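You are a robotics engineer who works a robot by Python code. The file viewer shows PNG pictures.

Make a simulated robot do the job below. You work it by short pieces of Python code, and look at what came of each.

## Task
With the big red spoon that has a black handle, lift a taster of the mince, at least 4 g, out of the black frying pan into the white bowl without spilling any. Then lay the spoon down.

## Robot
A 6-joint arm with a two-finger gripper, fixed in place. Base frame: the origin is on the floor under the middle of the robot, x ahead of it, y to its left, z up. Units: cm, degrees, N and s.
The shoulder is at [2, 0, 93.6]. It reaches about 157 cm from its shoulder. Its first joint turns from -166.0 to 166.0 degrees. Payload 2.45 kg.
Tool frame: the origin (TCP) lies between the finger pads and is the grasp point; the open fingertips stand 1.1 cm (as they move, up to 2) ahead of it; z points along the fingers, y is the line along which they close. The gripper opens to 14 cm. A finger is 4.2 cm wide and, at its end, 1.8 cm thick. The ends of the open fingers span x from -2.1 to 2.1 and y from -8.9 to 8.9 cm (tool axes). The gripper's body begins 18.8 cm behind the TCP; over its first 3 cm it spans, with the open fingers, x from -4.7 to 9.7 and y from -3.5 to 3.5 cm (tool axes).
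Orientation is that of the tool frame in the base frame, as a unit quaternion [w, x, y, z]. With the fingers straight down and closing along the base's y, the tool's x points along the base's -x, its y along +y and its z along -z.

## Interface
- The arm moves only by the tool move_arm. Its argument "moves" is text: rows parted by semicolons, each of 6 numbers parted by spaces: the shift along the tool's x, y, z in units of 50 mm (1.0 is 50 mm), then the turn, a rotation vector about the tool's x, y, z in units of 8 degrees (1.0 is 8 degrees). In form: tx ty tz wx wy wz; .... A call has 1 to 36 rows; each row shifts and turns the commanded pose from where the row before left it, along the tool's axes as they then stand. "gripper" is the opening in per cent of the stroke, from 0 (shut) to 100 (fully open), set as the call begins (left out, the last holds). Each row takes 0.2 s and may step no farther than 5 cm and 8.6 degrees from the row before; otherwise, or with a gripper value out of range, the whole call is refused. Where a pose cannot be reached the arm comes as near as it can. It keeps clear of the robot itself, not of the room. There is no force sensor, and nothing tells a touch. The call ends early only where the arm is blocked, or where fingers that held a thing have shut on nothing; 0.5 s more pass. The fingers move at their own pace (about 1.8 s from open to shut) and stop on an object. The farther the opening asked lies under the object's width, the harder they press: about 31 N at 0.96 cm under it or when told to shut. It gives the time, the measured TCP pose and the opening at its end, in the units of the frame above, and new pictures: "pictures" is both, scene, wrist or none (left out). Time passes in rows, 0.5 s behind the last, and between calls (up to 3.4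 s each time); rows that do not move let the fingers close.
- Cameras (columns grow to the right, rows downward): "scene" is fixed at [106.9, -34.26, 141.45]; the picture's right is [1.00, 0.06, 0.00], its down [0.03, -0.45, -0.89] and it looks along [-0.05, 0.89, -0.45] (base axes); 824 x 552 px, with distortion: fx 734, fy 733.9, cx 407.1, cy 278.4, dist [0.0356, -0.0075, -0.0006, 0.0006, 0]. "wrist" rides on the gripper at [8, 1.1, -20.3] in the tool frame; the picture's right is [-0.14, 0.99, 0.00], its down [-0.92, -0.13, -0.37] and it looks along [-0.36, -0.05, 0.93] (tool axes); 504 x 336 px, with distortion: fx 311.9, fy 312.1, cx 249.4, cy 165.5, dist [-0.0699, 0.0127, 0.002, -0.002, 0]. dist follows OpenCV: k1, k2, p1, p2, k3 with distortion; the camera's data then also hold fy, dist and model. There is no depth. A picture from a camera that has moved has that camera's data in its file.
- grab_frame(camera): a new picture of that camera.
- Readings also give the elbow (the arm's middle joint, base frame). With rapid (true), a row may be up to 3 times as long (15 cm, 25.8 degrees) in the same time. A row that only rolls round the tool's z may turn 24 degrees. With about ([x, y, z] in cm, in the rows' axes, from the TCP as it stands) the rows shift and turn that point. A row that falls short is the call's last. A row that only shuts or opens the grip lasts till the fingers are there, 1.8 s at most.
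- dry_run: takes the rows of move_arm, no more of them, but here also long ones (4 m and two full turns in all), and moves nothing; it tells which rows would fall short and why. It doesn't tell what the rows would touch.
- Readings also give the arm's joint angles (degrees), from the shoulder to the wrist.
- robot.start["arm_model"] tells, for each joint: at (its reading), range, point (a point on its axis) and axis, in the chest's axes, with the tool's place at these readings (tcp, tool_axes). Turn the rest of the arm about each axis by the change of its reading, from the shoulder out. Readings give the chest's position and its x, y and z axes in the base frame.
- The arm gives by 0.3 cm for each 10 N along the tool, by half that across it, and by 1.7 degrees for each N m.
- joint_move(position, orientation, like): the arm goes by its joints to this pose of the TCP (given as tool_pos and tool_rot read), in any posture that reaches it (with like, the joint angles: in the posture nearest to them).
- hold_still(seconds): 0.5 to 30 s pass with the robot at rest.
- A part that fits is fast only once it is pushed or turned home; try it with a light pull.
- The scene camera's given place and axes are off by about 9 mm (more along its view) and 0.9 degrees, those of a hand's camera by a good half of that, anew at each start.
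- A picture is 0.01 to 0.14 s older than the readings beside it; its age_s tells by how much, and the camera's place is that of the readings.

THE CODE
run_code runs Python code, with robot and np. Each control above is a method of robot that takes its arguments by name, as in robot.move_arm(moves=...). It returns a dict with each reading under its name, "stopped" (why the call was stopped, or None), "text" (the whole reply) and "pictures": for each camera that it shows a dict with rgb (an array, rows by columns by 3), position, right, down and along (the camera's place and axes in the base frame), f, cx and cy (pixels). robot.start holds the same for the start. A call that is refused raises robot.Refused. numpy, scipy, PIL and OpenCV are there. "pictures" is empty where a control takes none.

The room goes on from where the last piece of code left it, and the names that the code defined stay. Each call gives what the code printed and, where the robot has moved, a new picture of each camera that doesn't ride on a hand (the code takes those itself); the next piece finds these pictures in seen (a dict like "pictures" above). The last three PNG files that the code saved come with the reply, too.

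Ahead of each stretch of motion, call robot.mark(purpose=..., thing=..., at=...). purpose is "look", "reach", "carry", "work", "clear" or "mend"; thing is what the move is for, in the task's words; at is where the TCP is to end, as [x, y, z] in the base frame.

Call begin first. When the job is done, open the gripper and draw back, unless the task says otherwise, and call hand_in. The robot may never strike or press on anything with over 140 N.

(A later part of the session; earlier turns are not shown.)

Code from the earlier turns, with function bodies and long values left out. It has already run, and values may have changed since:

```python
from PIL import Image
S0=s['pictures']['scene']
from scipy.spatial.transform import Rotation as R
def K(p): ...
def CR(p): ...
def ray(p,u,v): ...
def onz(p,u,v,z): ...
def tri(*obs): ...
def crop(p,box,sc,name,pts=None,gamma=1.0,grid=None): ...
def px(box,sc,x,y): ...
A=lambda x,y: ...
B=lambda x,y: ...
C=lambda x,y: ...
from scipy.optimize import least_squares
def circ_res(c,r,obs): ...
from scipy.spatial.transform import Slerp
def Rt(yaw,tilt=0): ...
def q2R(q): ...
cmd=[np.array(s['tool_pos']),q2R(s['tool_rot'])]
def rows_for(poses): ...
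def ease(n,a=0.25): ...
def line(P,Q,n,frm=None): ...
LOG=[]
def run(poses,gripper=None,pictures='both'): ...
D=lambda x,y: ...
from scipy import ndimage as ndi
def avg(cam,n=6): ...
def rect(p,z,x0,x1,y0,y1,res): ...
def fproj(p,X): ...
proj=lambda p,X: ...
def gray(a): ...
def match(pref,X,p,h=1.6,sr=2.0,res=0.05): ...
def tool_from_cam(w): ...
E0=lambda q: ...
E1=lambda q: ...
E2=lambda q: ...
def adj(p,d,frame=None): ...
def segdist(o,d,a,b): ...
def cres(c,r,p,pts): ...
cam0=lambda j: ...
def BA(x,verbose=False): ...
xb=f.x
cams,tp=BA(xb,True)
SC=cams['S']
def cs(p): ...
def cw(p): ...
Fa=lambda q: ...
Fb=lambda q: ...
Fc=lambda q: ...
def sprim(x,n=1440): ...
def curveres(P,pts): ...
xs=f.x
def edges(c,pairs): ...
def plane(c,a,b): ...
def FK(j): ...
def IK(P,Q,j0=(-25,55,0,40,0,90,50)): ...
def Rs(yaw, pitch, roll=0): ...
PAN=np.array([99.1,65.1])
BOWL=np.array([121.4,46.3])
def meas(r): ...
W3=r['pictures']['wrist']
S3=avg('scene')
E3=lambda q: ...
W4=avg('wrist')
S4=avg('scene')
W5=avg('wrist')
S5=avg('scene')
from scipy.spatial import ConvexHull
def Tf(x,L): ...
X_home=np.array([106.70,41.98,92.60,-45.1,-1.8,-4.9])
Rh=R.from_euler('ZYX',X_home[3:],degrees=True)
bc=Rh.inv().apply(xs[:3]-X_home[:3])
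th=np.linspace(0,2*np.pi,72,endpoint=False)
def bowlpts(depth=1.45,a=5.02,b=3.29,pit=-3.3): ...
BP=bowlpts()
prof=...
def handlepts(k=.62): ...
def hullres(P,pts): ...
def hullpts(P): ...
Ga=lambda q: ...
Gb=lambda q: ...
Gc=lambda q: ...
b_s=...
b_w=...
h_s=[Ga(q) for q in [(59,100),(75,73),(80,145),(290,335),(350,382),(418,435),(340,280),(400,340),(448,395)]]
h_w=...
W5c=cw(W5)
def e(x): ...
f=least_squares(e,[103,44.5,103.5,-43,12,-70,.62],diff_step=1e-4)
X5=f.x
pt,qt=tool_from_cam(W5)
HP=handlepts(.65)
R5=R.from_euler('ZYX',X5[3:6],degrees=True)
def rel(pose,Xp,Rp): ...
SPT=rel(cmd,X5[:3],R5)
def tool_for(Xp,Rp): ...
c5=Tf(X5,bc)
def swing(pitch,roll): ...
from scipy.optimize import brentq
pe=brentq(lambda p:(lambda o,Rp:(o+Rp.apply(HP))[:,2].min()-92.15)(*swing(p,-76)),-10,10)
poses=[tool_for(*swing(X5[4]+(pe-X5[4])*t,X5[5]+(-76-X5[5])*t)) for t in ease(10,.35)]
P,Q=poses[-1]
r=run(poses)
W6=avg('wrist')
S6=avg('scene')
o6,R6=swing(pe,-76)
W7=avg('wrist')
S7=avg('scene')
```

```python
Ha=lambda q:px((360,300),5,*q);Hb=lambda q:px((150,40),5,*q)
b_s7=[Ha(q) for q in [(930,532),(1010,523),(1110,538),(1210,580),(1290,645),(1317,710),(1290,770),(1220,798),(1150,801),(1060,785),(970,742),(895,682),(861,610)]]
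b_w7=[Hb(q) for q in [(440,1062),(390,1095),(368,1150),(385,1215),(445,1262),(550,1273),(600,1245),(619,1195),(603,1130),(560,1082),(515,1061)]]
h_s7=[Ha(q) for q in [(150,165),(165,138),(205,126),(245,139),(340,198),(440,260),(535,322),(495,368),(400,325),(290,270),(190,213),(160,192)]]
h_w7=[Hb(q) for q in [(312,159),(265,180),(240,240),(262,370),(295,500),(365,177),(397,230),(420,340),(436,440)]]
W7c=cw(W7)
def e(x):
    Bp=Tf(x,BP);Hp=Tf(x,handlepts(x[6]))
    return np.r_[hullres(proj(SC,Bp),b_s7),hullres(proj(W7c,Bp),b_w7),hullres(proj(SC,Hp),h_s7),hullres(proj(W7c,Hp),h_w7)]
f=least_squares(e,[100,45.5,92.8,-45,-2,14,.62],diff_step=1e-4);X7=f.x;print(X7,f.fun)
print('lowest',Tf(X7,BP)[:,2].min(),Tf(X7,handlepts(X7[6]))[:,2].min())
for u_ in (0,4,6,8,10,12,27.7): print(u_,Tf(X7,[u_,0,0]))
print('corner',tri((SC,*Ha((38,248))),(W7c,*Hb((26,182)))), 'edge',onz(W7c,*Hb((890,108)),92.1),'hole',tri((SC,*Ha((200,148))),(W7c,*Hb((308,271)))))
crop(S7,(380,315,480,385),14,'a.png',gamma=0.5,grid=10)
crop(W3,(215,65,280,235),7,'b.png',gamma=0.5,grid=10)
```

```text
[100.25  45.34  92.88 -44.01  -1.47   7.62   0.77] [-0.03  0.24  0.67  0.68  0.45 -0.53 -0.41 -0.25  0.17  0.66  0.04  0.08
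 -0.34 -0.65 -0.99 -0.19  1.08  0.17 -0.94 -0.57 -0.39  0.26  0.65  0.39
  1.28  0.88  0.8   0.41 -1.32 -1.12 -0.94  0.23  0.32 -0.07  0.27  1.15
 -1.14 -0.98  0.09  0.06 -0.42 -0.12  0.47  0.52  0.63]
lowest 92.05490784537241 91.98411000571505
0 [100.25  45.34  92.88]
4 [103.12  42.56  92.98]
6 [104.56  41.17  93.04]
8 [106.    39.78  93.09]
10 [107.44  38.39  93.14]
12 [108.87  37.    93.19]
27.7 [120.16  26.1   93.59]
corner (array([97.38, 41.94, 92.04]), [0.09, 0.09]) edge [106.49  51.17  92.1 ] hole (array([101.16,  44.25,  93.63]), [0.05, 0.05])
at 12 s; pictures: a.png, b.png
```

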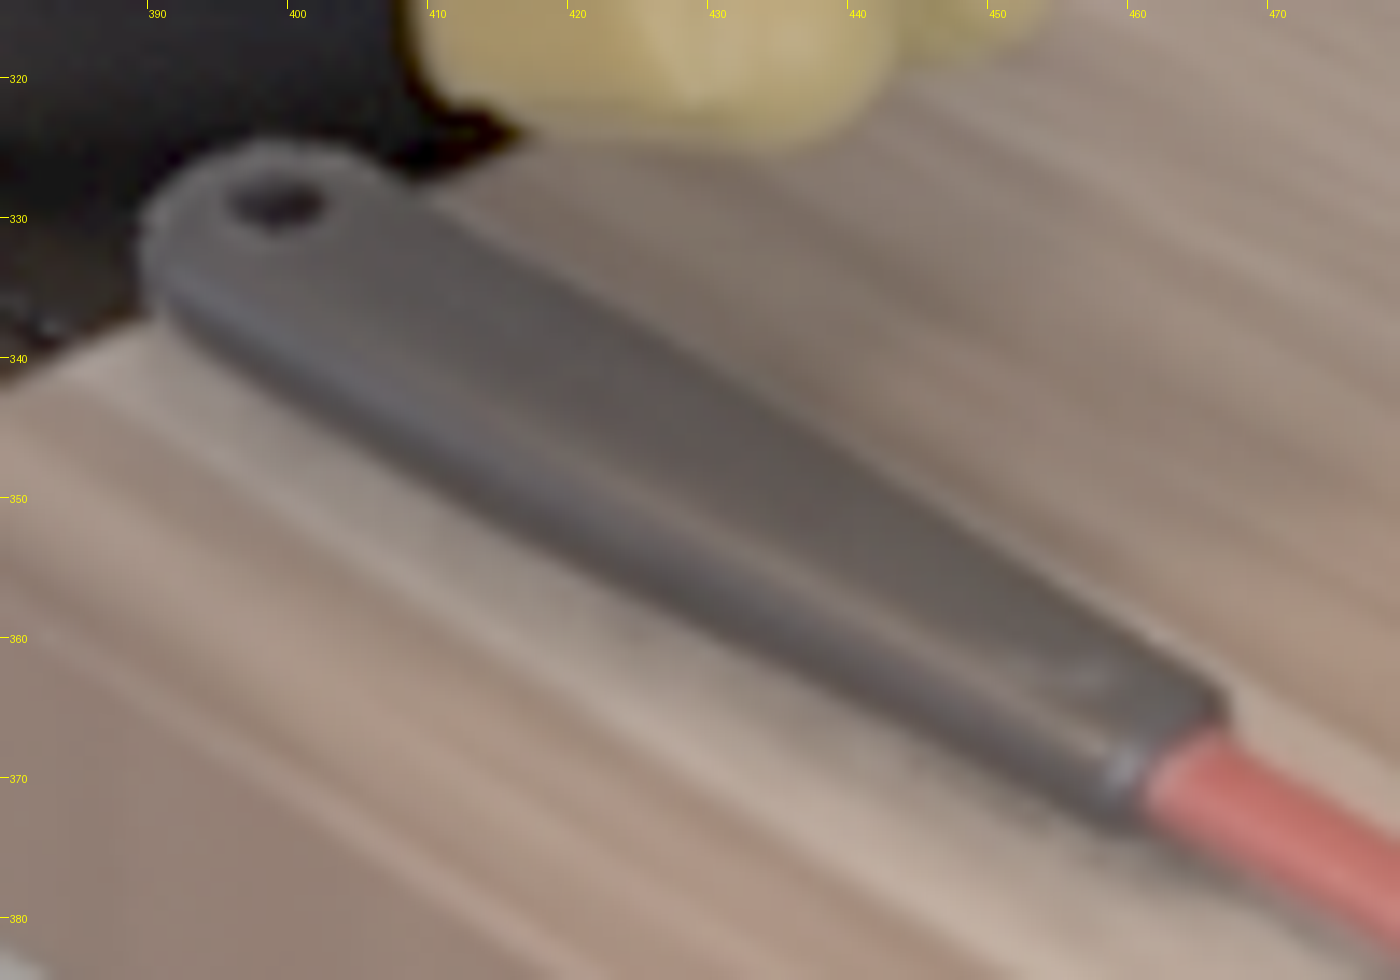

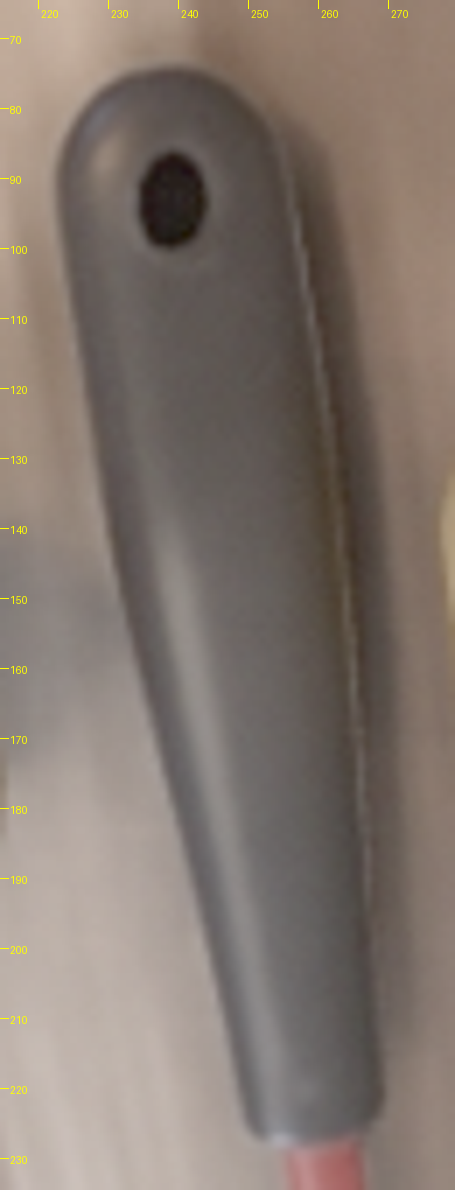

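```python
def redness(p):
    a=p['rgb'].astype(np.float32); return (a[...,0]-a[...,1])/(a.sum(2)+20)
def outline(p,x,rng=4,thr=None):
    P=hullpts(proj(p,Tf(x,BP))); c=P.mean(0); Rr=redness(p); out=[]
    root=proj(p,Tf(x,[22.6,0,0]))[0]
    for i in range(len(P)):
        if np.linalg.norm(P[i]-root)<9: continue
        t=P[(i+1)%len(P)]-P[i-1]; n=np.array([t[1],-t[0]]); n/=np.linalg.norm(n); n*=np.sign(n@(P[i]-c))
        ss=np.linspace(-rng,rng,41); v=ndi.map_coordinates(Rr,(P[i]+ss[:,None]*n)[:,::-1].T,order=1)
        m=(v[:5].mean()+v[-5:].mean())/2
        if v[:5].mean()-v[-5:].mean()<.1: continue
        k=np.argmax(v<m); out.append(P[i]+n*ss[k])
    return np.array(out)
def fitflat(p,x0):
    p=cs(p); x=x0.copy()
    for it in range(3):
        o=outline(p,x)
        def mk(y): z=x0.copy(); z[0]+=y[0]; z[1]+=y[1]; z[5]=y[2]; return z
        f=least_squares(lambda y:hullres(proj(p,Tf(mk(y),BP)),o),[.01,.01,x[5]],diff_step=None,loss='soft_l1',f_scale=.5); x=mk(f.x)
    return f.x,f.fun.std()
for n,p in [('S0',S0),('S3',S3),('c4',LOG[3]['pictures']['scene']),('c5',LOG[4]['pictures']['scene']),('S4',S4)]: print(n,p['age_s'],fitflat(p,X_home))
for n,p in [('c7',LOG[6]['pictures']['scene']),('S6',S6),('S7',S7)]: print(n,p['age_s'],fitflat(p,X7[:6]))
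for l in LOG: print(l['time'],l['grip_width'],[p['age_s'] for p in l['pictures'].values()])
print(W4['age_s'],W5['age_s'],S5['age_s'])
ims=[LOG[4]['pictures']['wrist'],W4,LOG[5]['pictures']['wrist'],W5]
Image.fromarray(np.hstack([p['rgb'][60:,205:305] for p in ims])).resize((1600,1104),Image.BICUBIC).save('w.png')
```

```text
S0 0.031 (array([-0.07,  0.13, -6.3 ]), np.float64(0.85221749264832))
S3 0.028 (array([-0.07,  0.14, -6.45]), np.float64(0.8506011325519304))
c4 0.029 (array([-0.07,  0.15, -6.36]), np.float64(0.8533426801437266))
c5 0.046 (array([ -0.02,   0.12, -10.86]), np.float64(0.915496715071454))
S4 0.046 (array([ -0.02,   0.12, -10.87]), np.float64(0.915515003199702))
c7 0.035 (array([ 0.25,  0.21, -5.89]), np.float64(0.9848110100331623))
S6 0.026 (array([-0.05,  0.07,  7.43]), np.float64(0.6766822797732679))
S7 0.026 (array([-0.06,  0.07,  7.33]), np.float64(0.6917958822710256))
2.0 5.93 [0.032, 0.014]
4.3 5.93 [0.027, 0.042]
6.1 5.0 [0.028, 0.043]
7.0 5.0 [0.029, 0.044]
8.1 2.4 [0.046, 0.028]
10.1 0.94 [0.014, 0.029]
11.9 0.0 [0.035, 0.017]
0.028 0.029 0.014
at 12 s; pictures: w.png
```

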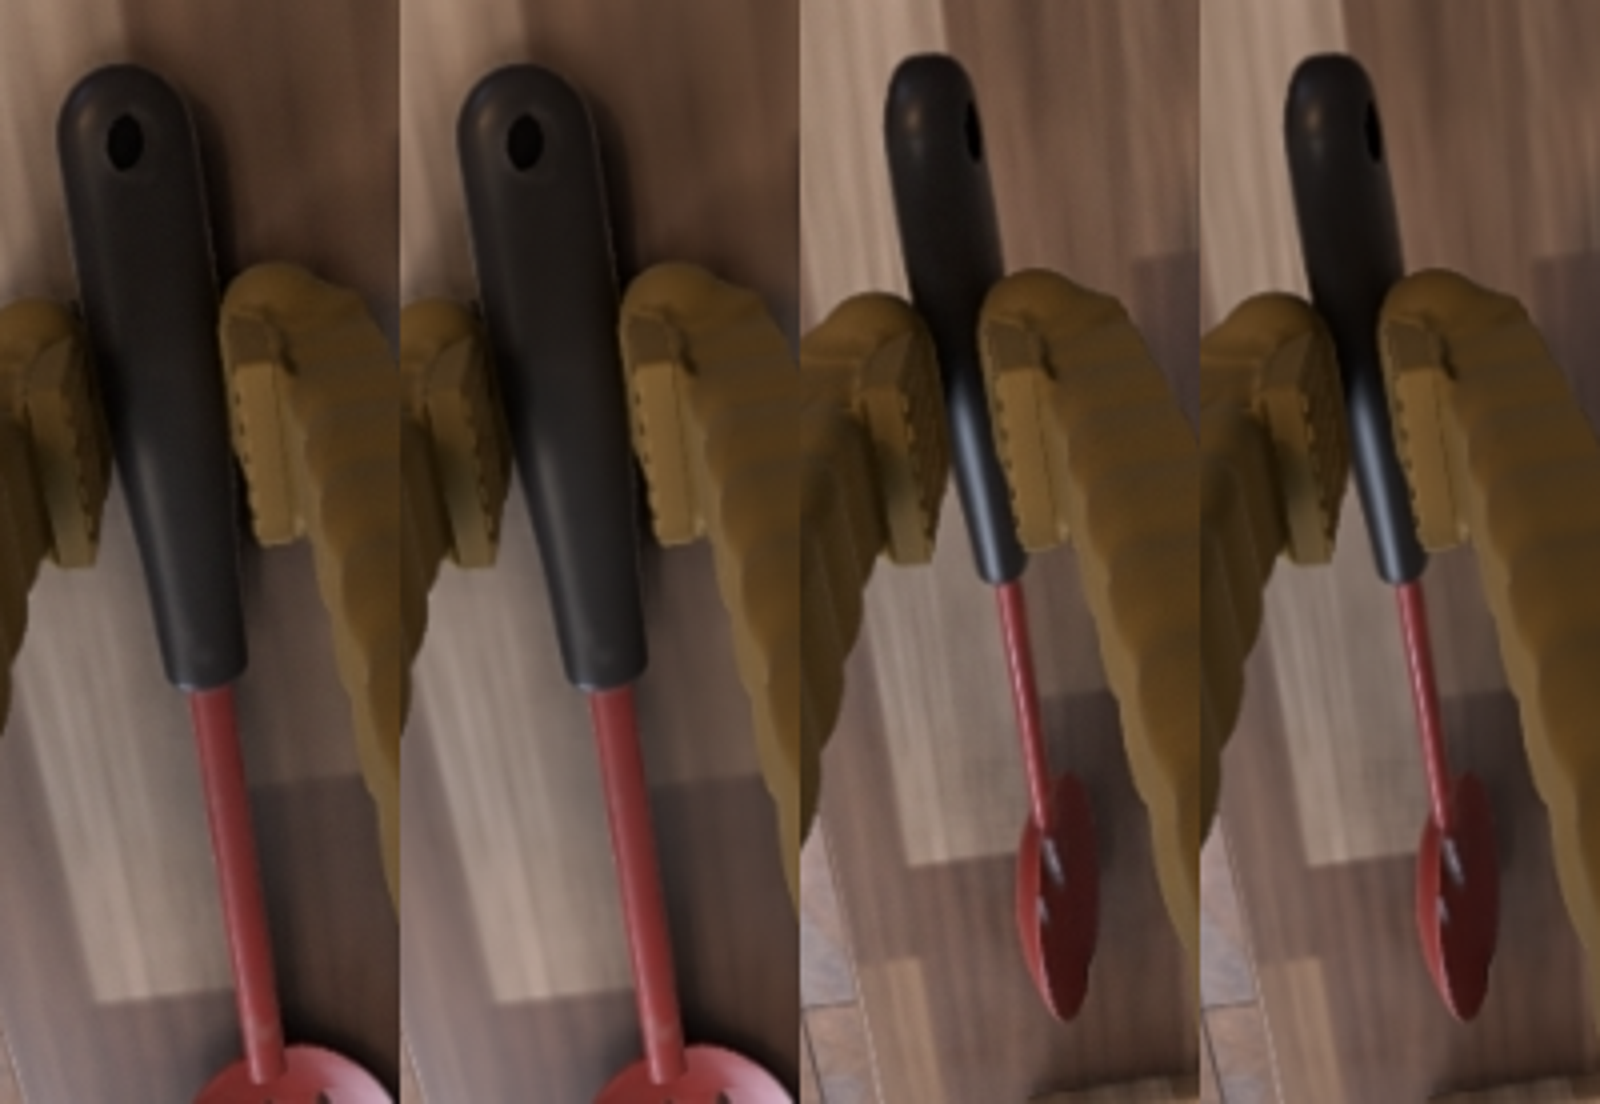

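```python
COR=np.array([97.38,41.94,92.06]);ea=np.array([0.712,-0.702,0]);eb=np.array([0.702,0.712,0])
def loc(X): d=np.array(X)-COR; return np.array([d@ea,d@eb,X[2]])
print('knob white mark',loc(tri((SC,*C(495,756)),(cams[1],*D(944,191)))[0]))
print('dot3',loc([94.81,52.47,87.22]),'stove corner',loc([95.14,42.78,85.45]),'pan',loc(xb[38:41]))
for u_ in (0,4.5,27.7): print(u_,loc(Tf(X7,[u_,0,0])))
G2=COR-3.1*ea+2.8*eb
for ro in (0,30,60,90):
    print(ro,IK(np.r_[G2[:2],93],Rs(-41,0,ro),j0=(-20,50,0,70,ro,60,60-ro)))
thh=np.linspace(0,2*np.pi,120);RIM=np.c_[xb[38]+xb[41]*np.cos(thh),xb[39]+xb[41]*np.sin(thh),np.full(120,xb[40])]
crop(W7,(0,0,504,336),3,'w.png',gamma=0.6,grid=20,pts=proj(W7c,RIM[75:])) 
# reach for the sideways grip
tipB=np.array([-28.2,0.35,0]);cenB=np.array([-23.2,0,0])
for yaw in (-15,0,15):
    d=np.array([np.cos(np.radians(yaw)),np.sin(np.radians(yaw))])
    for rr,z,pi in ((-3,93,38),(8,88.4,35),(9,98,3)):
        Q=Rs(yaw,pi,90);P=np.r_[PAN+rr*d,z]-Q.apply(tipB);j,e=IK(P,Q,j0=(-20,40,0,90,100,60,-20));print(yaw,rr,z,pi,P,j,round(e,2))
    for pi in (3,30,65):
        Q=Rs(yaw,pi,90);P=np.r_[BOWL,101]-Q.apply(cenB);j,e=IK(P,Q,j0=(-20,40,0,90,100,60,-20));print(' bowl',yaw,pi,P,j,round(e,2))
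```

```text
knob white mark [-9.65  2.61 89.11]
dot3 [-9.22  5.69 87.22] stove corner [-2.18 -0.97 85.45] pan [-15.05  17.71  92.59]
0 [-0.34  4.43 92.88]
4.5 [ 4.15  4.48 93.  ]
27.7 [27.34  4.71 93.59]
0 (array([-25.89,  44.6 ,  -0.  ,  66.37,   0.  ,  69.04,  66.89]), np.float64(1.3073986337985843e-12))
30 (array([-21.94,  34.46,   0.  ,  91.03,  26.97,  30.1 ,  42.37]), np.float64(2.842170943040401e-14))
60 (array([-18.17,  33.87,  -0.  , 107.79, 121.61,  31.4 , -52.41]), np.float64(1.3373835372476606e-10))
90 (array([-16.54,  42.93,   0.  , 113.92, 145.33,  70.62, -77.08]), np.float64(4.973799150320701e-14))
-15 -3 93 38 [ 74.53  71.68 110.09] [-32.46  30.47  -0.   113.3  131.32  64.17 -25.64] 0.0
-15 8 88.4 35 [ 84.32  69.06 104.29] [-27.31  38.03   0.   105.86 126.34  66.62 -26.65] 0.0
-15 9 98 3 [80.57 70.06 99.13] [-29.17  39.95  -0.   109.94 130.05  69.53 -64.41] 0.0
 bowl -15 3 [ 99.02  52.3  102.21] [-13.58  43.73  -0.    95.85 112.53  71.92 -50.2 ] 0.0
 bowl -15 30 [101.99  51.5  112.6 ] [-12.69  39.99   0.    89.99 108.63  69.14 -13.44] 0.0
 bowl -15 65 [111.93  48.84 122.03] [-10.03  43.22  -0.    72.36 101.4   67.56  37.16] 0.0
0 -3 93 38 [ 73.66  65.1  110.09] [-24.84  32.06  -0.   109.98 110.05  75.01 -16.69] 0.0
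0 8 88.4 35 [ 83.8   65.1  104.29] [-22.07  40.79   0.    99.57 107.34  76.12 -17.48] 0.0
0 9 98 3 [79.92 65.1  99.13] [-23.06  42.01   0.   104.77 109.61  77.6  -55.93] 0.0
 bowl 0 3 [ 98.23  46.3  102.21] [ -8.48  47.4   -0.    87.41  96.    83.99 -42.11] 0.0
 bowl 0 30 [101.31  46.3  112.6 ] [-8.22 44.48  0.   80.62 94.75 83.28 -5.38] 0.0
 bowl 0 65 [111.6   46.3  122.03] [-7.45 50.07  0.   58.48 92.38 82.93 46.31] 0.0
15 -3 93 38 [ 74.53  58.52 110.09] [-18.9   35.82  -0.   102.07  92.9   87.38  -9.95] 0.0
15 8 88.4 35 [ 84.32  61.14 104.29] [-18.49  45.17   0.    89.67  92.46  87.52  -9.88] 0.0
15 9 98 3 [80.57 60.14 99.13] [-18.63  45.75  -0.    95.67  92.85  87.73 -48.47] 0.0
 bowl 15 3 [ 99.02  40.3  102.21] [ -5.12  53.26   0.    74.06  83.97  97.84 -34.73] 0.0
 bowl 15 30 [101.99  41.1  112.6 ] [-5.4  51.32  0.   66.17 85.54 98.51  2.19] 0.0
 bowl 15 65 [111.93  43.76 122.03] [-6.22 61.14  0.   35.18 89.02 98.72 58.61] 0.0
at 12 s; pictures: w.png
```

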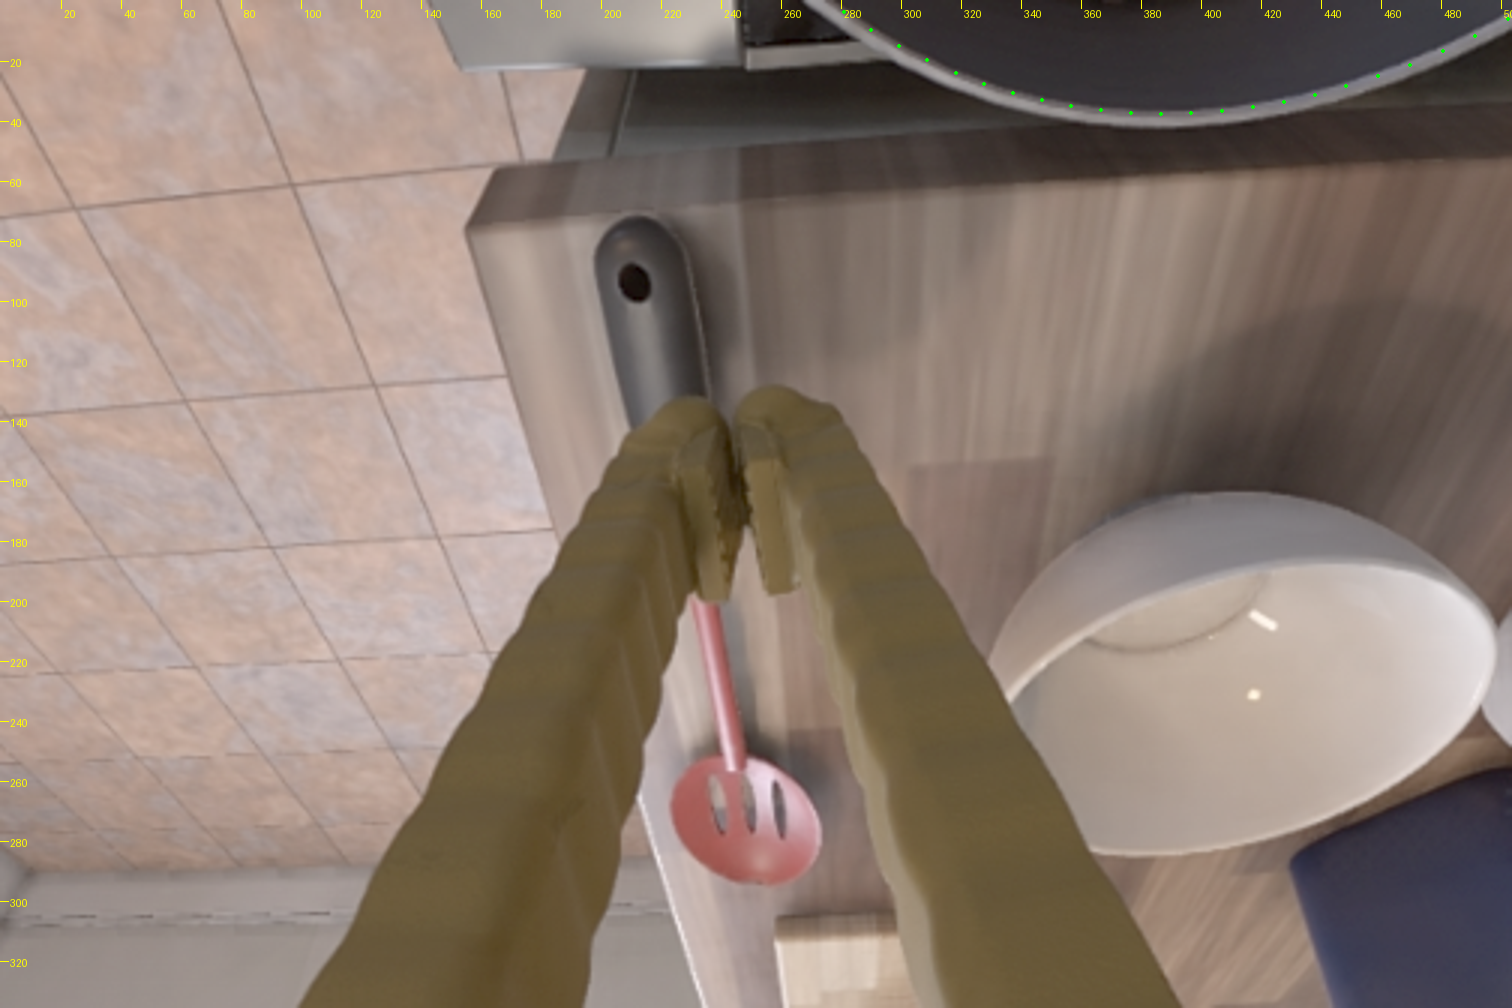

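```python
def L2W(a,b,z): X=COR+a*ea+b*eb; X[2]=z; return X
G1=L2W(4.15,4.45,94.15)
robot.mark(purpose='mend',thing='big red spoon with a black handle',at=G1.tolist())
p0,q0=cmd[0].copy(),cmd[1];sl=Slerp([0,1],R.concatenate([q0,Rs(-44.3,0,1)]))
ss=lambda t:(lambda u:u*u*(3-2*u))(np.clip(t,0,1))
n=9;poses=[]
for i in range(1,n+1):
    t=i/n;a=ss(t/0.85);b=ss((t-.3)/.7)
    poses.append((np.r_[p0[:2]+(G1-p0)[:2]*a,p0[2]+(G1-p0)[2]*b],sl(a)))
r=run(poses,gripper=32);m=meas(r);print(loc(m[0]))
W8=r['pictures']['wrist'];S8=r['pictures']['scene']
crop(W8,(130,40,380,336),4,'w.png',grid=20,gamma=0.8,pts=hullpts(proj(cw(W8),Tf(X7,HP))))
crop(S8,(360,290,490,400),8,'a.png',grid=10,gamma=0.8)
```

```text
t 14.6 stopped None pos [103.57, 42.26, 94.09] err [ 0.11  0.06 -0.06] rot err [-0.36 -0.31 -0.1 ] grip 4.47 j [-22.5, 47.9, 0.0, 58.4, 0.2, 72.5, 66.7]
cam-derived [103.51  42.27  94.18] [-0.16 -0.22 -0.21]
[ 4.16  4.56 94.14]
at 15 s; pictures: scene, w.png, a.png
```

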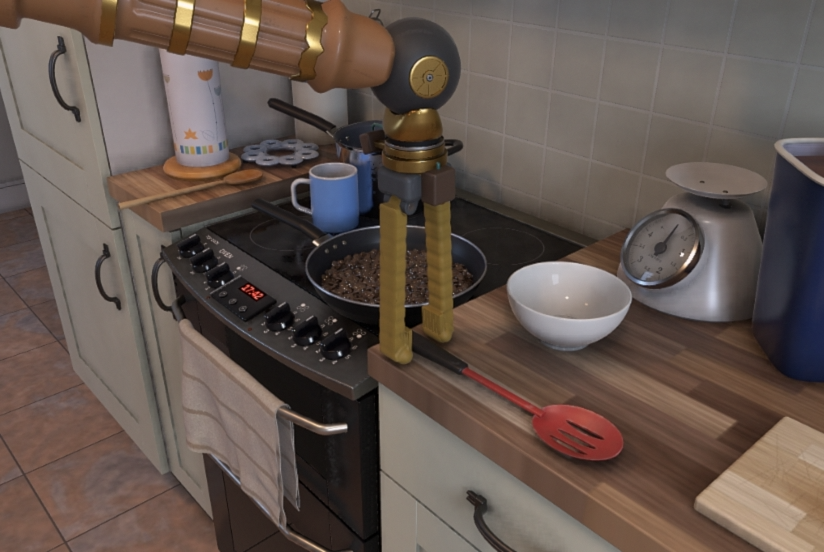

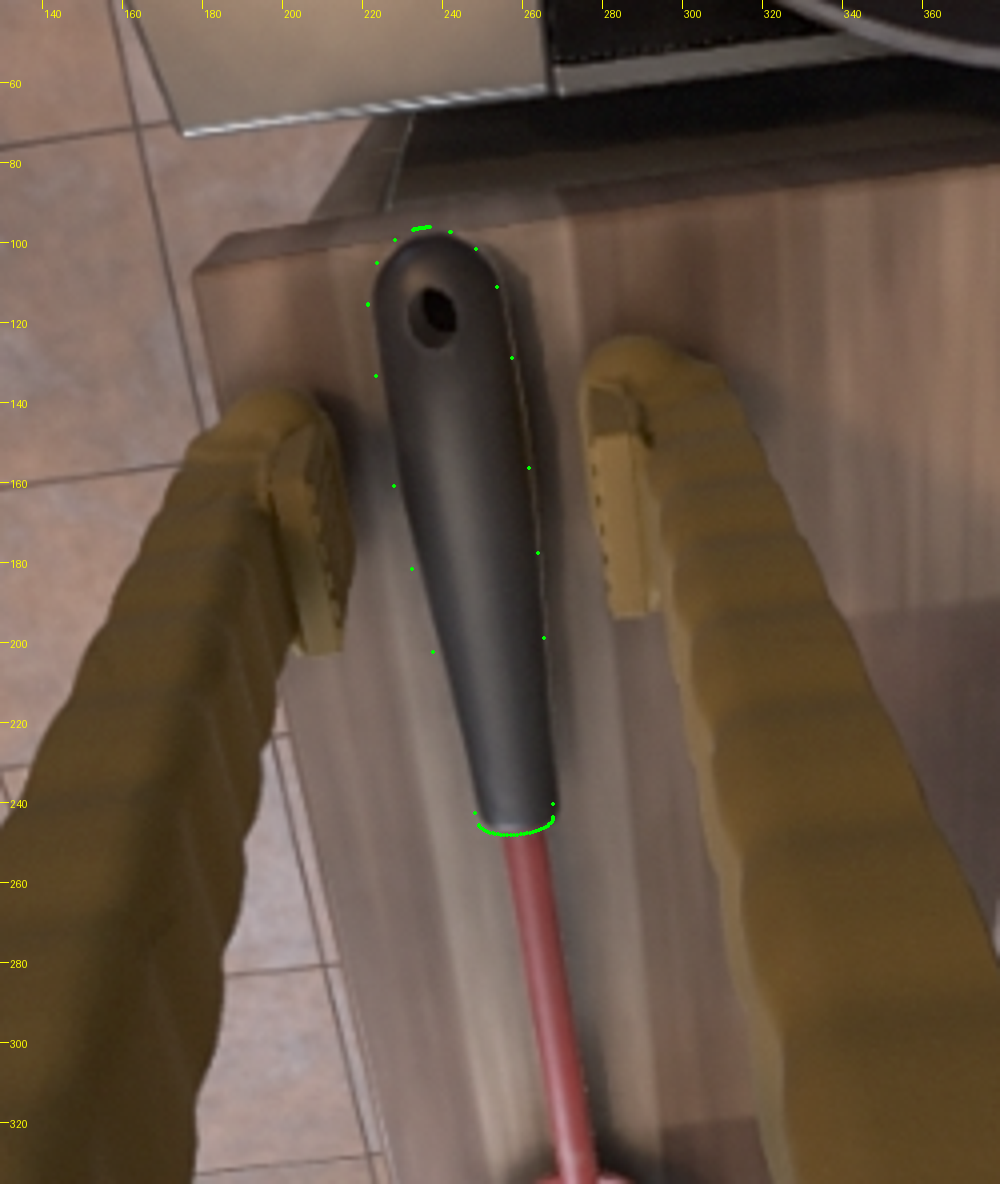

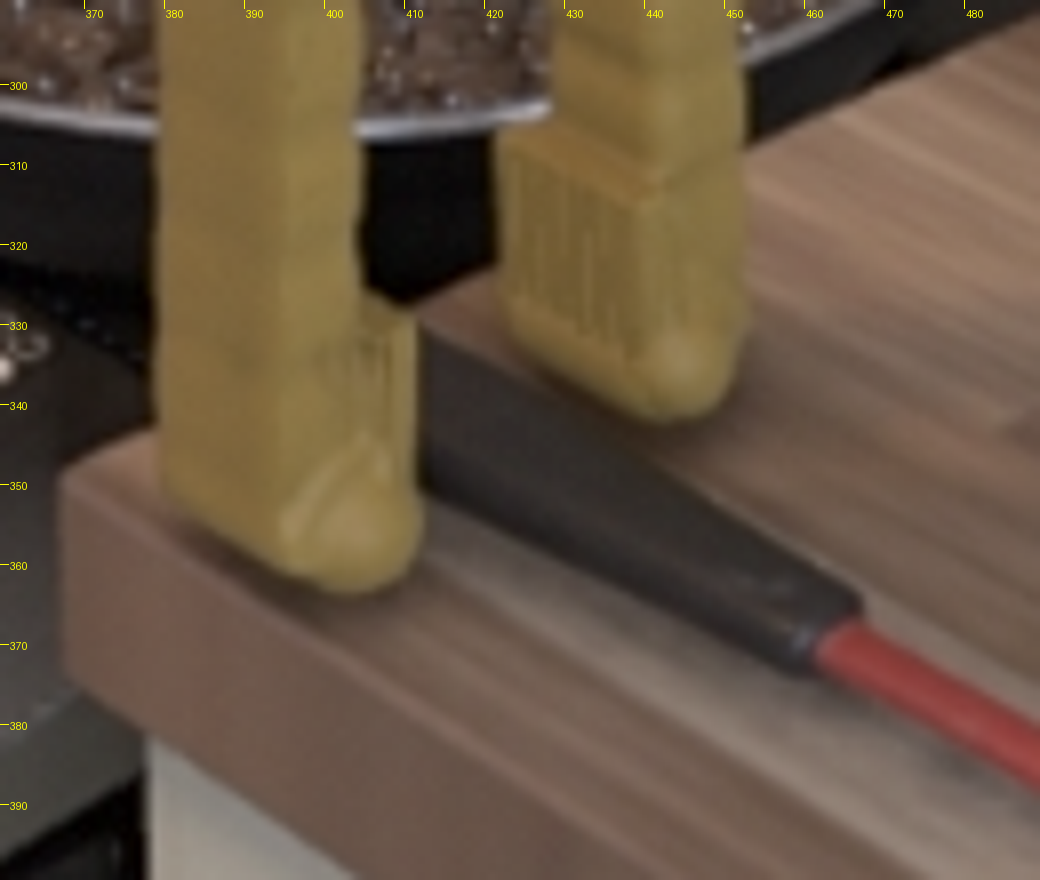

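```python
G2=L2W(-3.2,2.9,94.15)
robot.mark(purpose='mend',thing='big red spoon with a black handle',at=G2.tolist())
r=run([(cmd[0].copy(),cmd[1])],gripper=15.5)
print(fitflat(r['pictures']['scene'],X7[:6]))
if r['grip_width']>2.25:
    r=run(line(G2,Rs(-40.7,0,1),8));m=meas(r);print(loc(m[0]))
W9=avg('wrist',3);S9=avg('scene',3)
crop(W9,(130,0,400,336),4,'w.png',grid=20,gamma=0.7)
crop(S9,(320,280,600,460),5,'a.png',grid=20,gamma=0.7)
```

```text
t 15.5 stopped None pos [103.65, 42.28, 94.35] err [0.19 0.08 0.2 ] rot err [-0.22 -0.25 -0.1 ] grip 2.42 j [-22.5, 47.9, 0.0, 58.2, 0.2, 72.7, 66.7]
(array([-0.1 ,  0.  ,  9.39]), np.float64(0.7120344708213263))
t 17.4 stopped None pos [97.31, 46.47, 94.25] err [0.17 0.22 0.1 ] rot err [-0.25 -0.39  0.05] grip 2.29 j [-25.9, 43.9, 0.0, 66.3, 0.2, 68.6, 66.7]
cam-derived [97.22 46.37 94.3 ] [-0.16 -0.29  0.08]
[-3.22  3.11 94.28]
at 17 s; pictures: scene, w.png, a.png
```

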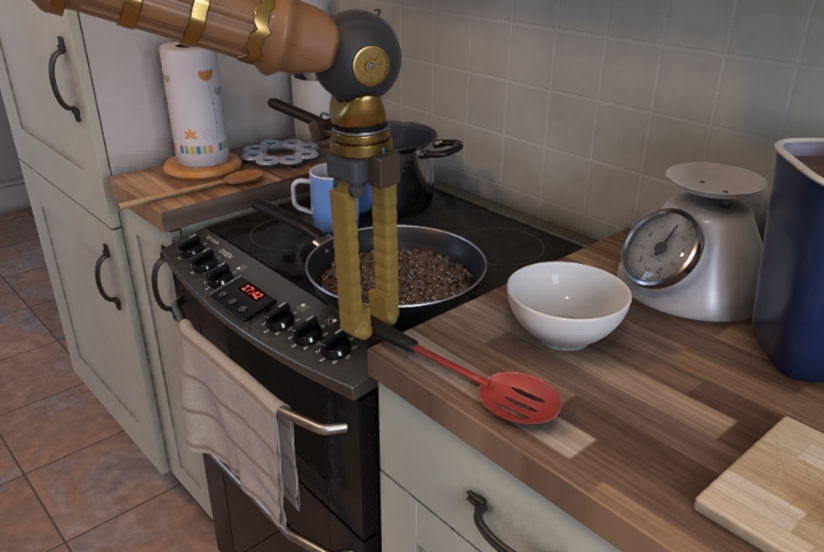

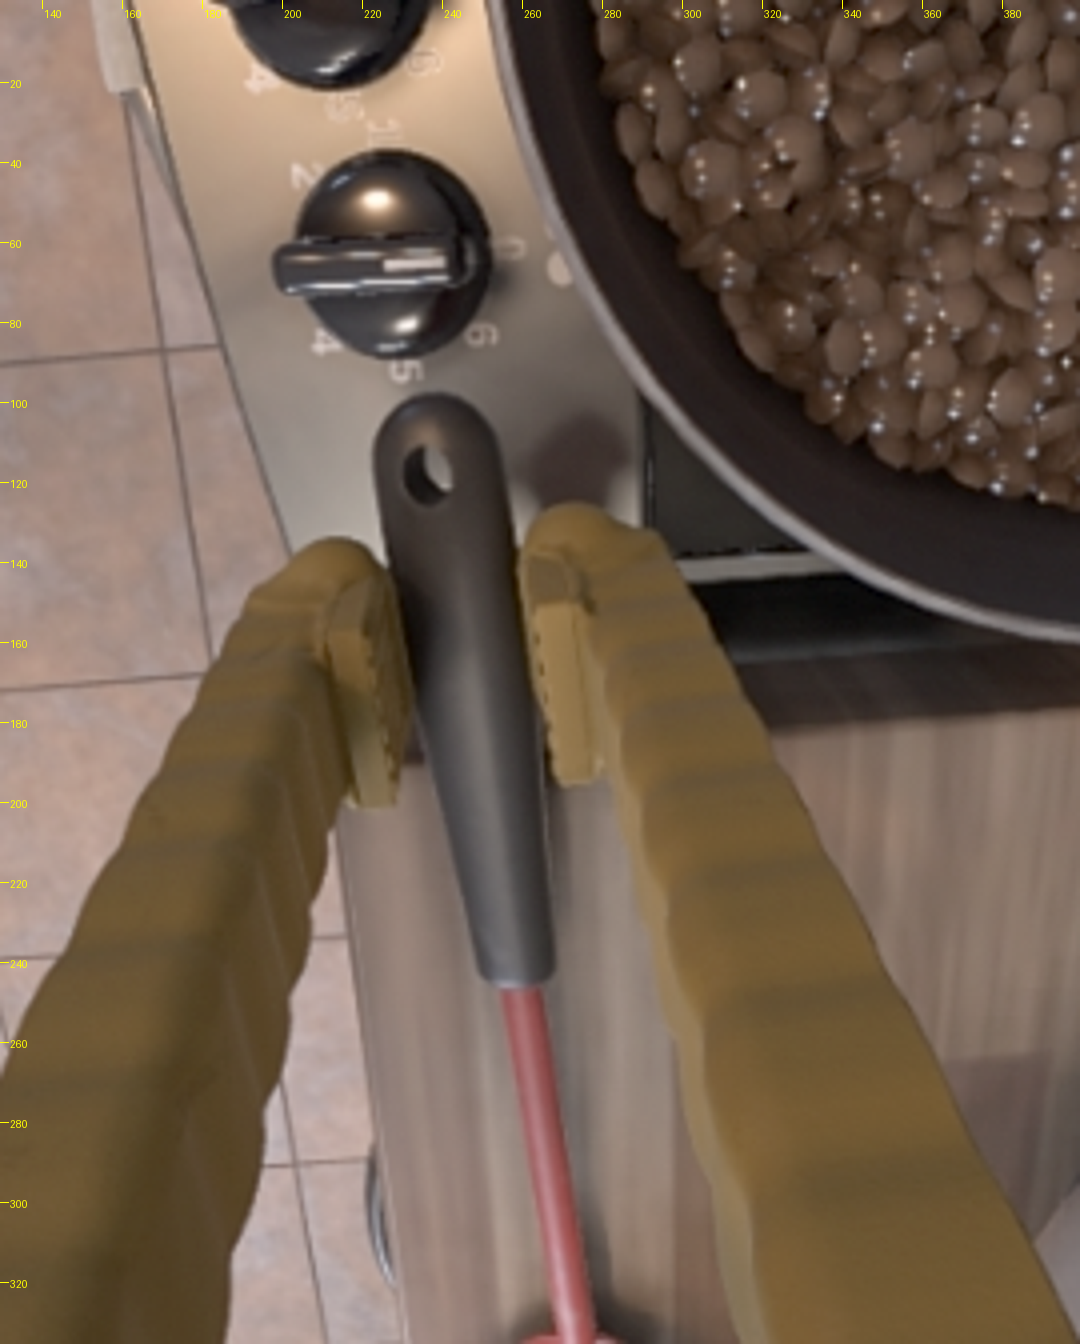

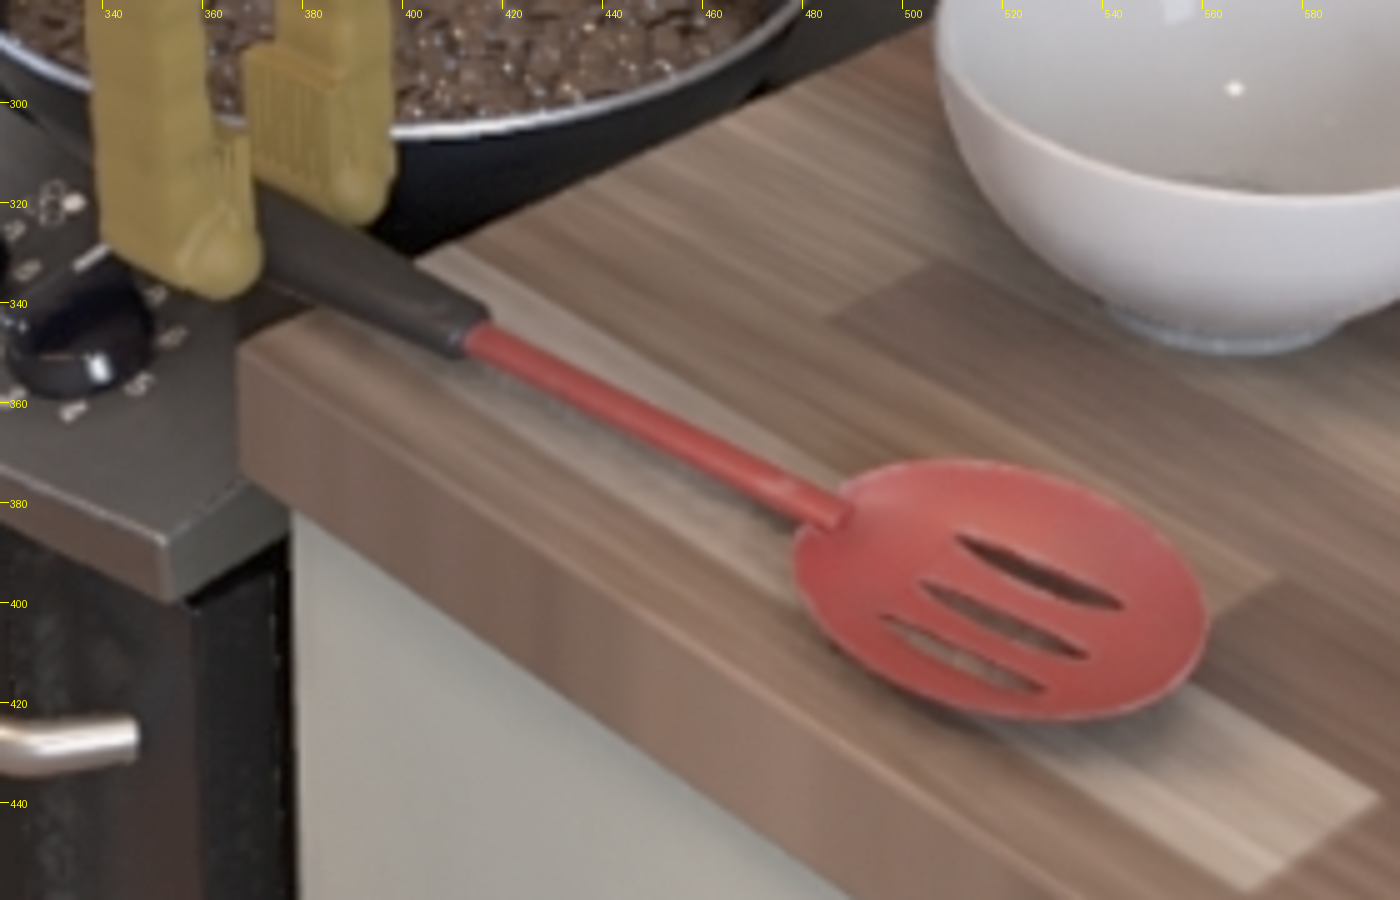

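```python
cmd[0]=cmd[0]+[0.1,0.1,0.08];cmd[1]=cmd[1]*R.from_rotvec(np.radians([-0.2,-0.25,-0.03]))
H=cmd[0]+cmd[1].apply([0,0.08,1.35]);print(H,loc(H))
n=15;poses=[]
for i,t in enumerate(ease(n,.22)):
    Q=Rs(-40.7,-1.7*t,1+89*t); dz=1.35+(0.15-1.35)*ss((i-1)/7)
    poses.append((H-Q.apply([0,0.08*(1-t),dz]),Q))
robot.mark(purpose='mend',thing='big red spoon with a black handle',at=poses[-1][0].tolist())
print(robot.dry_run(moves=rows_for(poses))['text'])
```

```text
[97.31 46.43 92.88] [-3.2   3.15 92.88]
every row is in reach
at 17 s; pictures: scene
```

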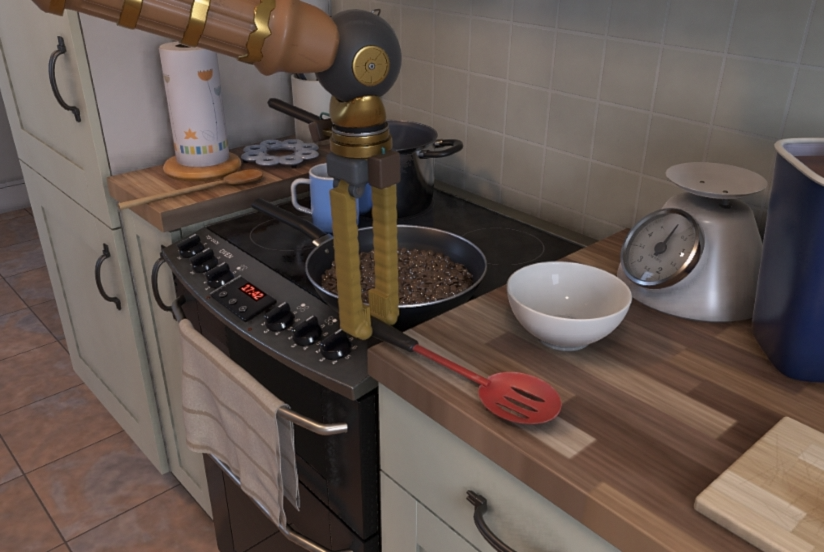

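```python
def plan(fn,j0,vlin=3.0,vang=5.0,vj=10.0,a=.2,N=80,extra=None,nmin=2):
    ts=np.linspace(0,1,N+1);ps=[fn(t) for t in ts];js=[];j=np.array(j0,float)
    for P,Q in ps: j,e=IK(P,Q,j);js.append(j);assert e<.05
    js=np.array(js);c=[0]
    for i in range(N):
        d=[np.linalg.norm(ps[i+1][0]-ps[i][0])/vlin,np.degrees((ps[i][1].inv()*ps[i+1][1]).magnitude())/vang,np.abs(js[i+1]-js[i]).max()/vj]
        if extra is not None: d.append(np.linalg.norm(ps[i+1][0]+ps[i+1][1].apply(extra[0])-ps[i][0]-ps[i][1].apply(extra[0]))/extra[1])
        c.append(c[-1]+np.linalg.norm(d,4)+1e-9)
    n=max(nmin,int(np.ceil(c[-1]/(1-a))));print('rows',n,'jmin',js.min(0),'jmax',js.max(0))
    return [fn(float(np.interp(u*c[-1],c,ts))) for u in ease(n,a)]
def fn(t):
    Q=Rs(-40.7,-1.7*t,1+89*t); dz=1.35+(0.15-1.35)*ss((t-.03)/.4)
    return H-Q.apply([0,0.08*(1-t),dz]),Q
poses=plan(fn,LOG[-1]['joint angles'],vang=5.5,vj=11)
r=run(poses,gripper=27);m=meas(r);print(loc(m[0]))
W10=avg('wrist',3);S10=avg('scene',3)
crop(W10,(0,0,504,336),3,'w.png',grid=20,gamma=0.7)
crop(S10,(300,280,580,460),5,'a.png',grid=20,gamma=0.7)
```

```text
rows 26 jmin [-25.86  32.9   -0.    66.26   0.43  20.23 -78.63] jmax [-16.57  43.99   0.   113.67 145.03  70.61  66.41]
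t 23.2 stopped None pos [97.22, 46.16, 92.84] err [ 0.01 -0.16 -0.04] rot err [ 0.04 -0.01 -0.04] grip 3.77 j [-16.4, 43.1, 0.0, 113.7, 144.9, 70.7, -78.6]
cam-derived [97.08 46.02 92.82] [-0.   -0.   -0.08]
[-3.08  2.79 92.83]
at 23 s; pictures: scene, w.png, a.png
```

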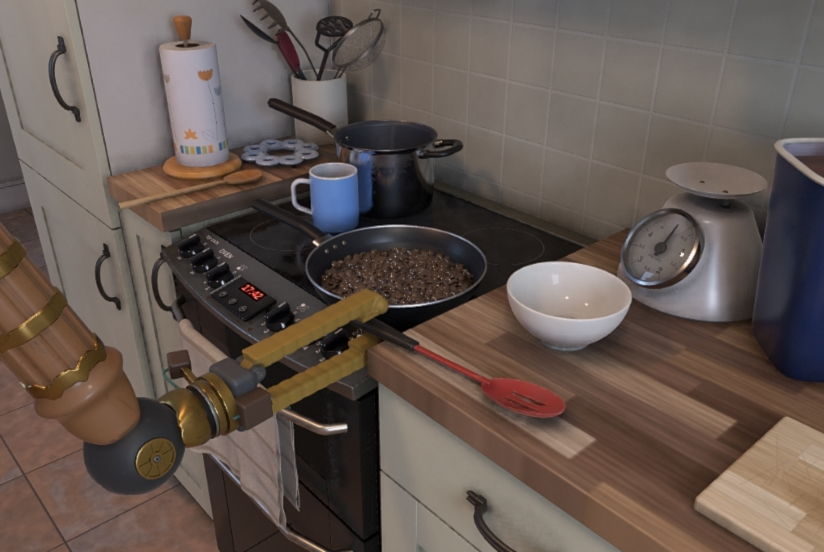

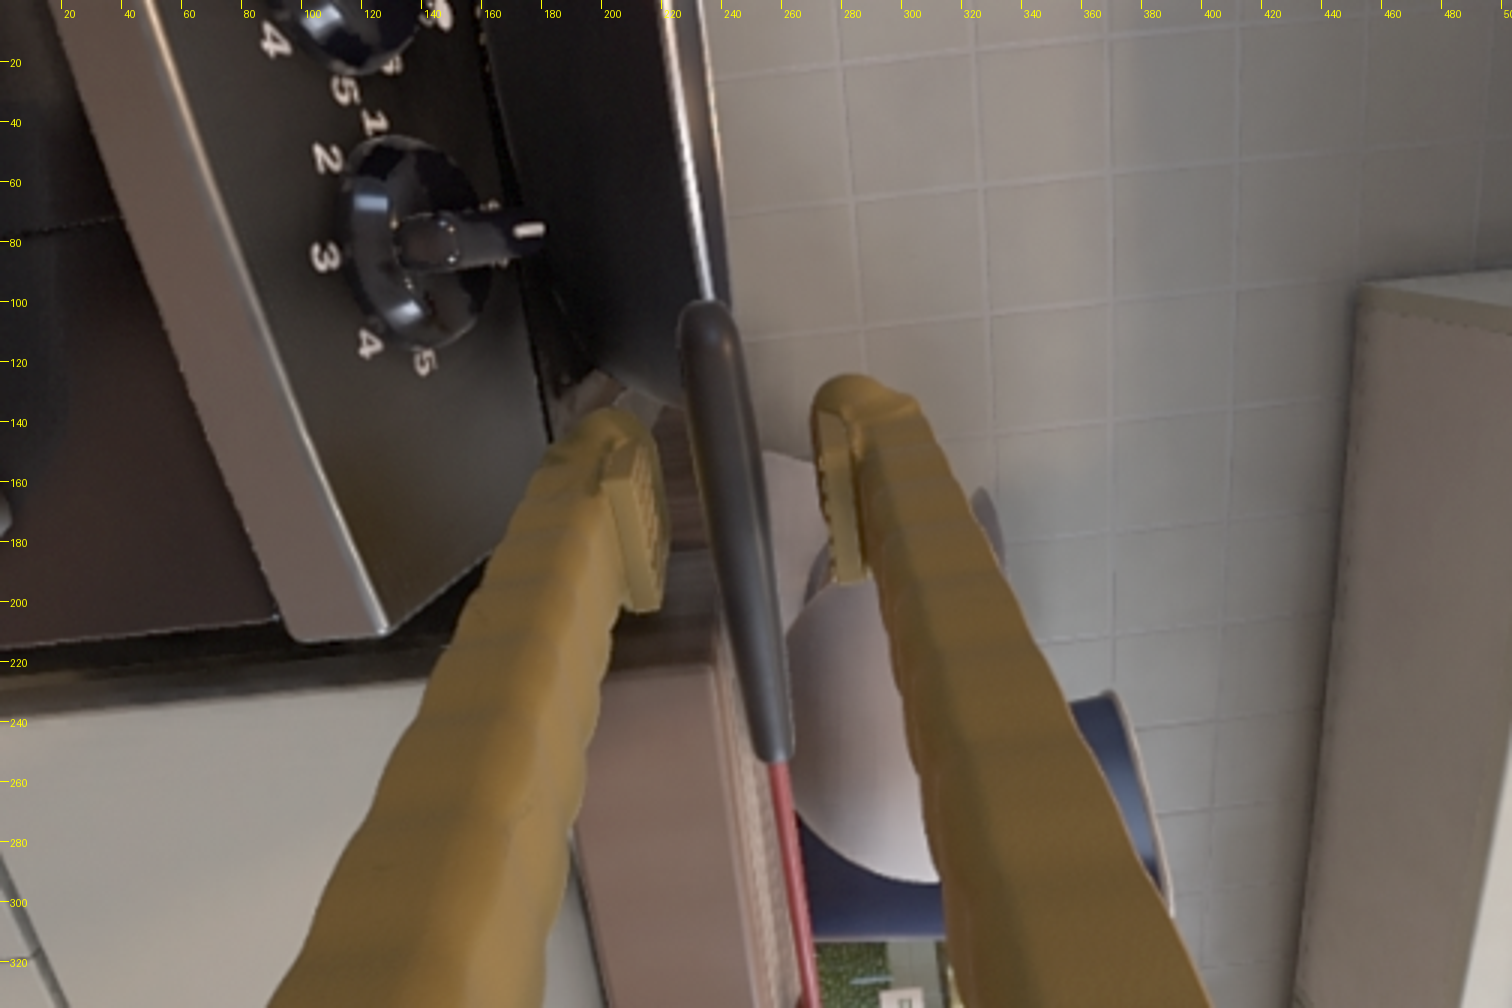

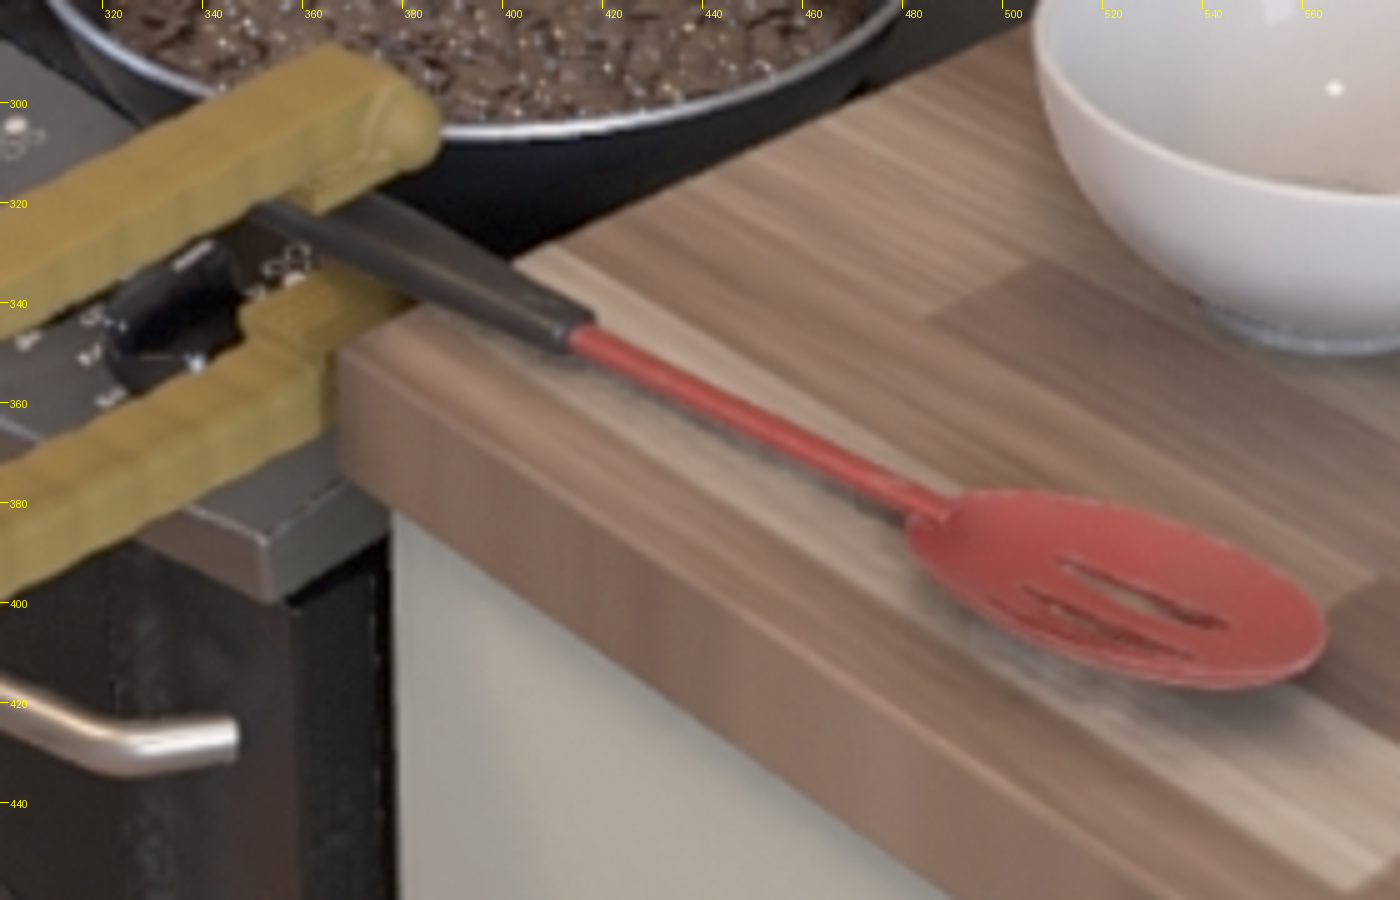

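```python
Ia=lambda q:px((300,280),5,*q)
h_s10=[Ia(q) for q in [(246,215),(270,237),(340,270),(440,312),(550,355),(385,195),(480,250),(590,315)]]
h_w10=[D(*q) for q in [(705,299),(679,330),(688,430),(707,550),(735,680),(752,750),(735,320),(758,430),(775,550),(789,680),(795,745),(775,763)]]
W10c=cw(W10)
x=np.array([94.1,49.4,92.75,-40,-1.7,-4,.6])
for it in range(3):
    o=outline(cs(S10),x[:6])
    def e(x):
        Hp=Tf(x,handlepts(x[6]))
        return np.r_[hullres(proj(SC,Tf(x,BP)),o)*.5,hullres(proj(SC,Hp),h_s10),hullres(proj(W10c,Hp),h_w10)]
    f=least_squares(e,x,diff_step=1e-4);x=f.x
X10=x;print(X10,f.fun.std(),Tf(X10,BP)[:,2].min())
pt,qt=tool_from_cam(W10)
for u_ in (0,4.3,12,27.7): print(u_,qt.inv().apply(Tf(X10,[u_,0,0])-pt))
```

```text
[ 93.81  49.18  92.48 -39.28  -2.12  -8.71   0.68] 0.5040006998001849 91.95651849025579
0 [ 4.54 -0.2   0.26]
4.3 [ 0.25 -0.18  0.37]
12 [-7.45 -0.13  0.56]
27.7 [-23.15  -0.03   0.95]
at 23 s; pictures: none, as the robot has not moved
```

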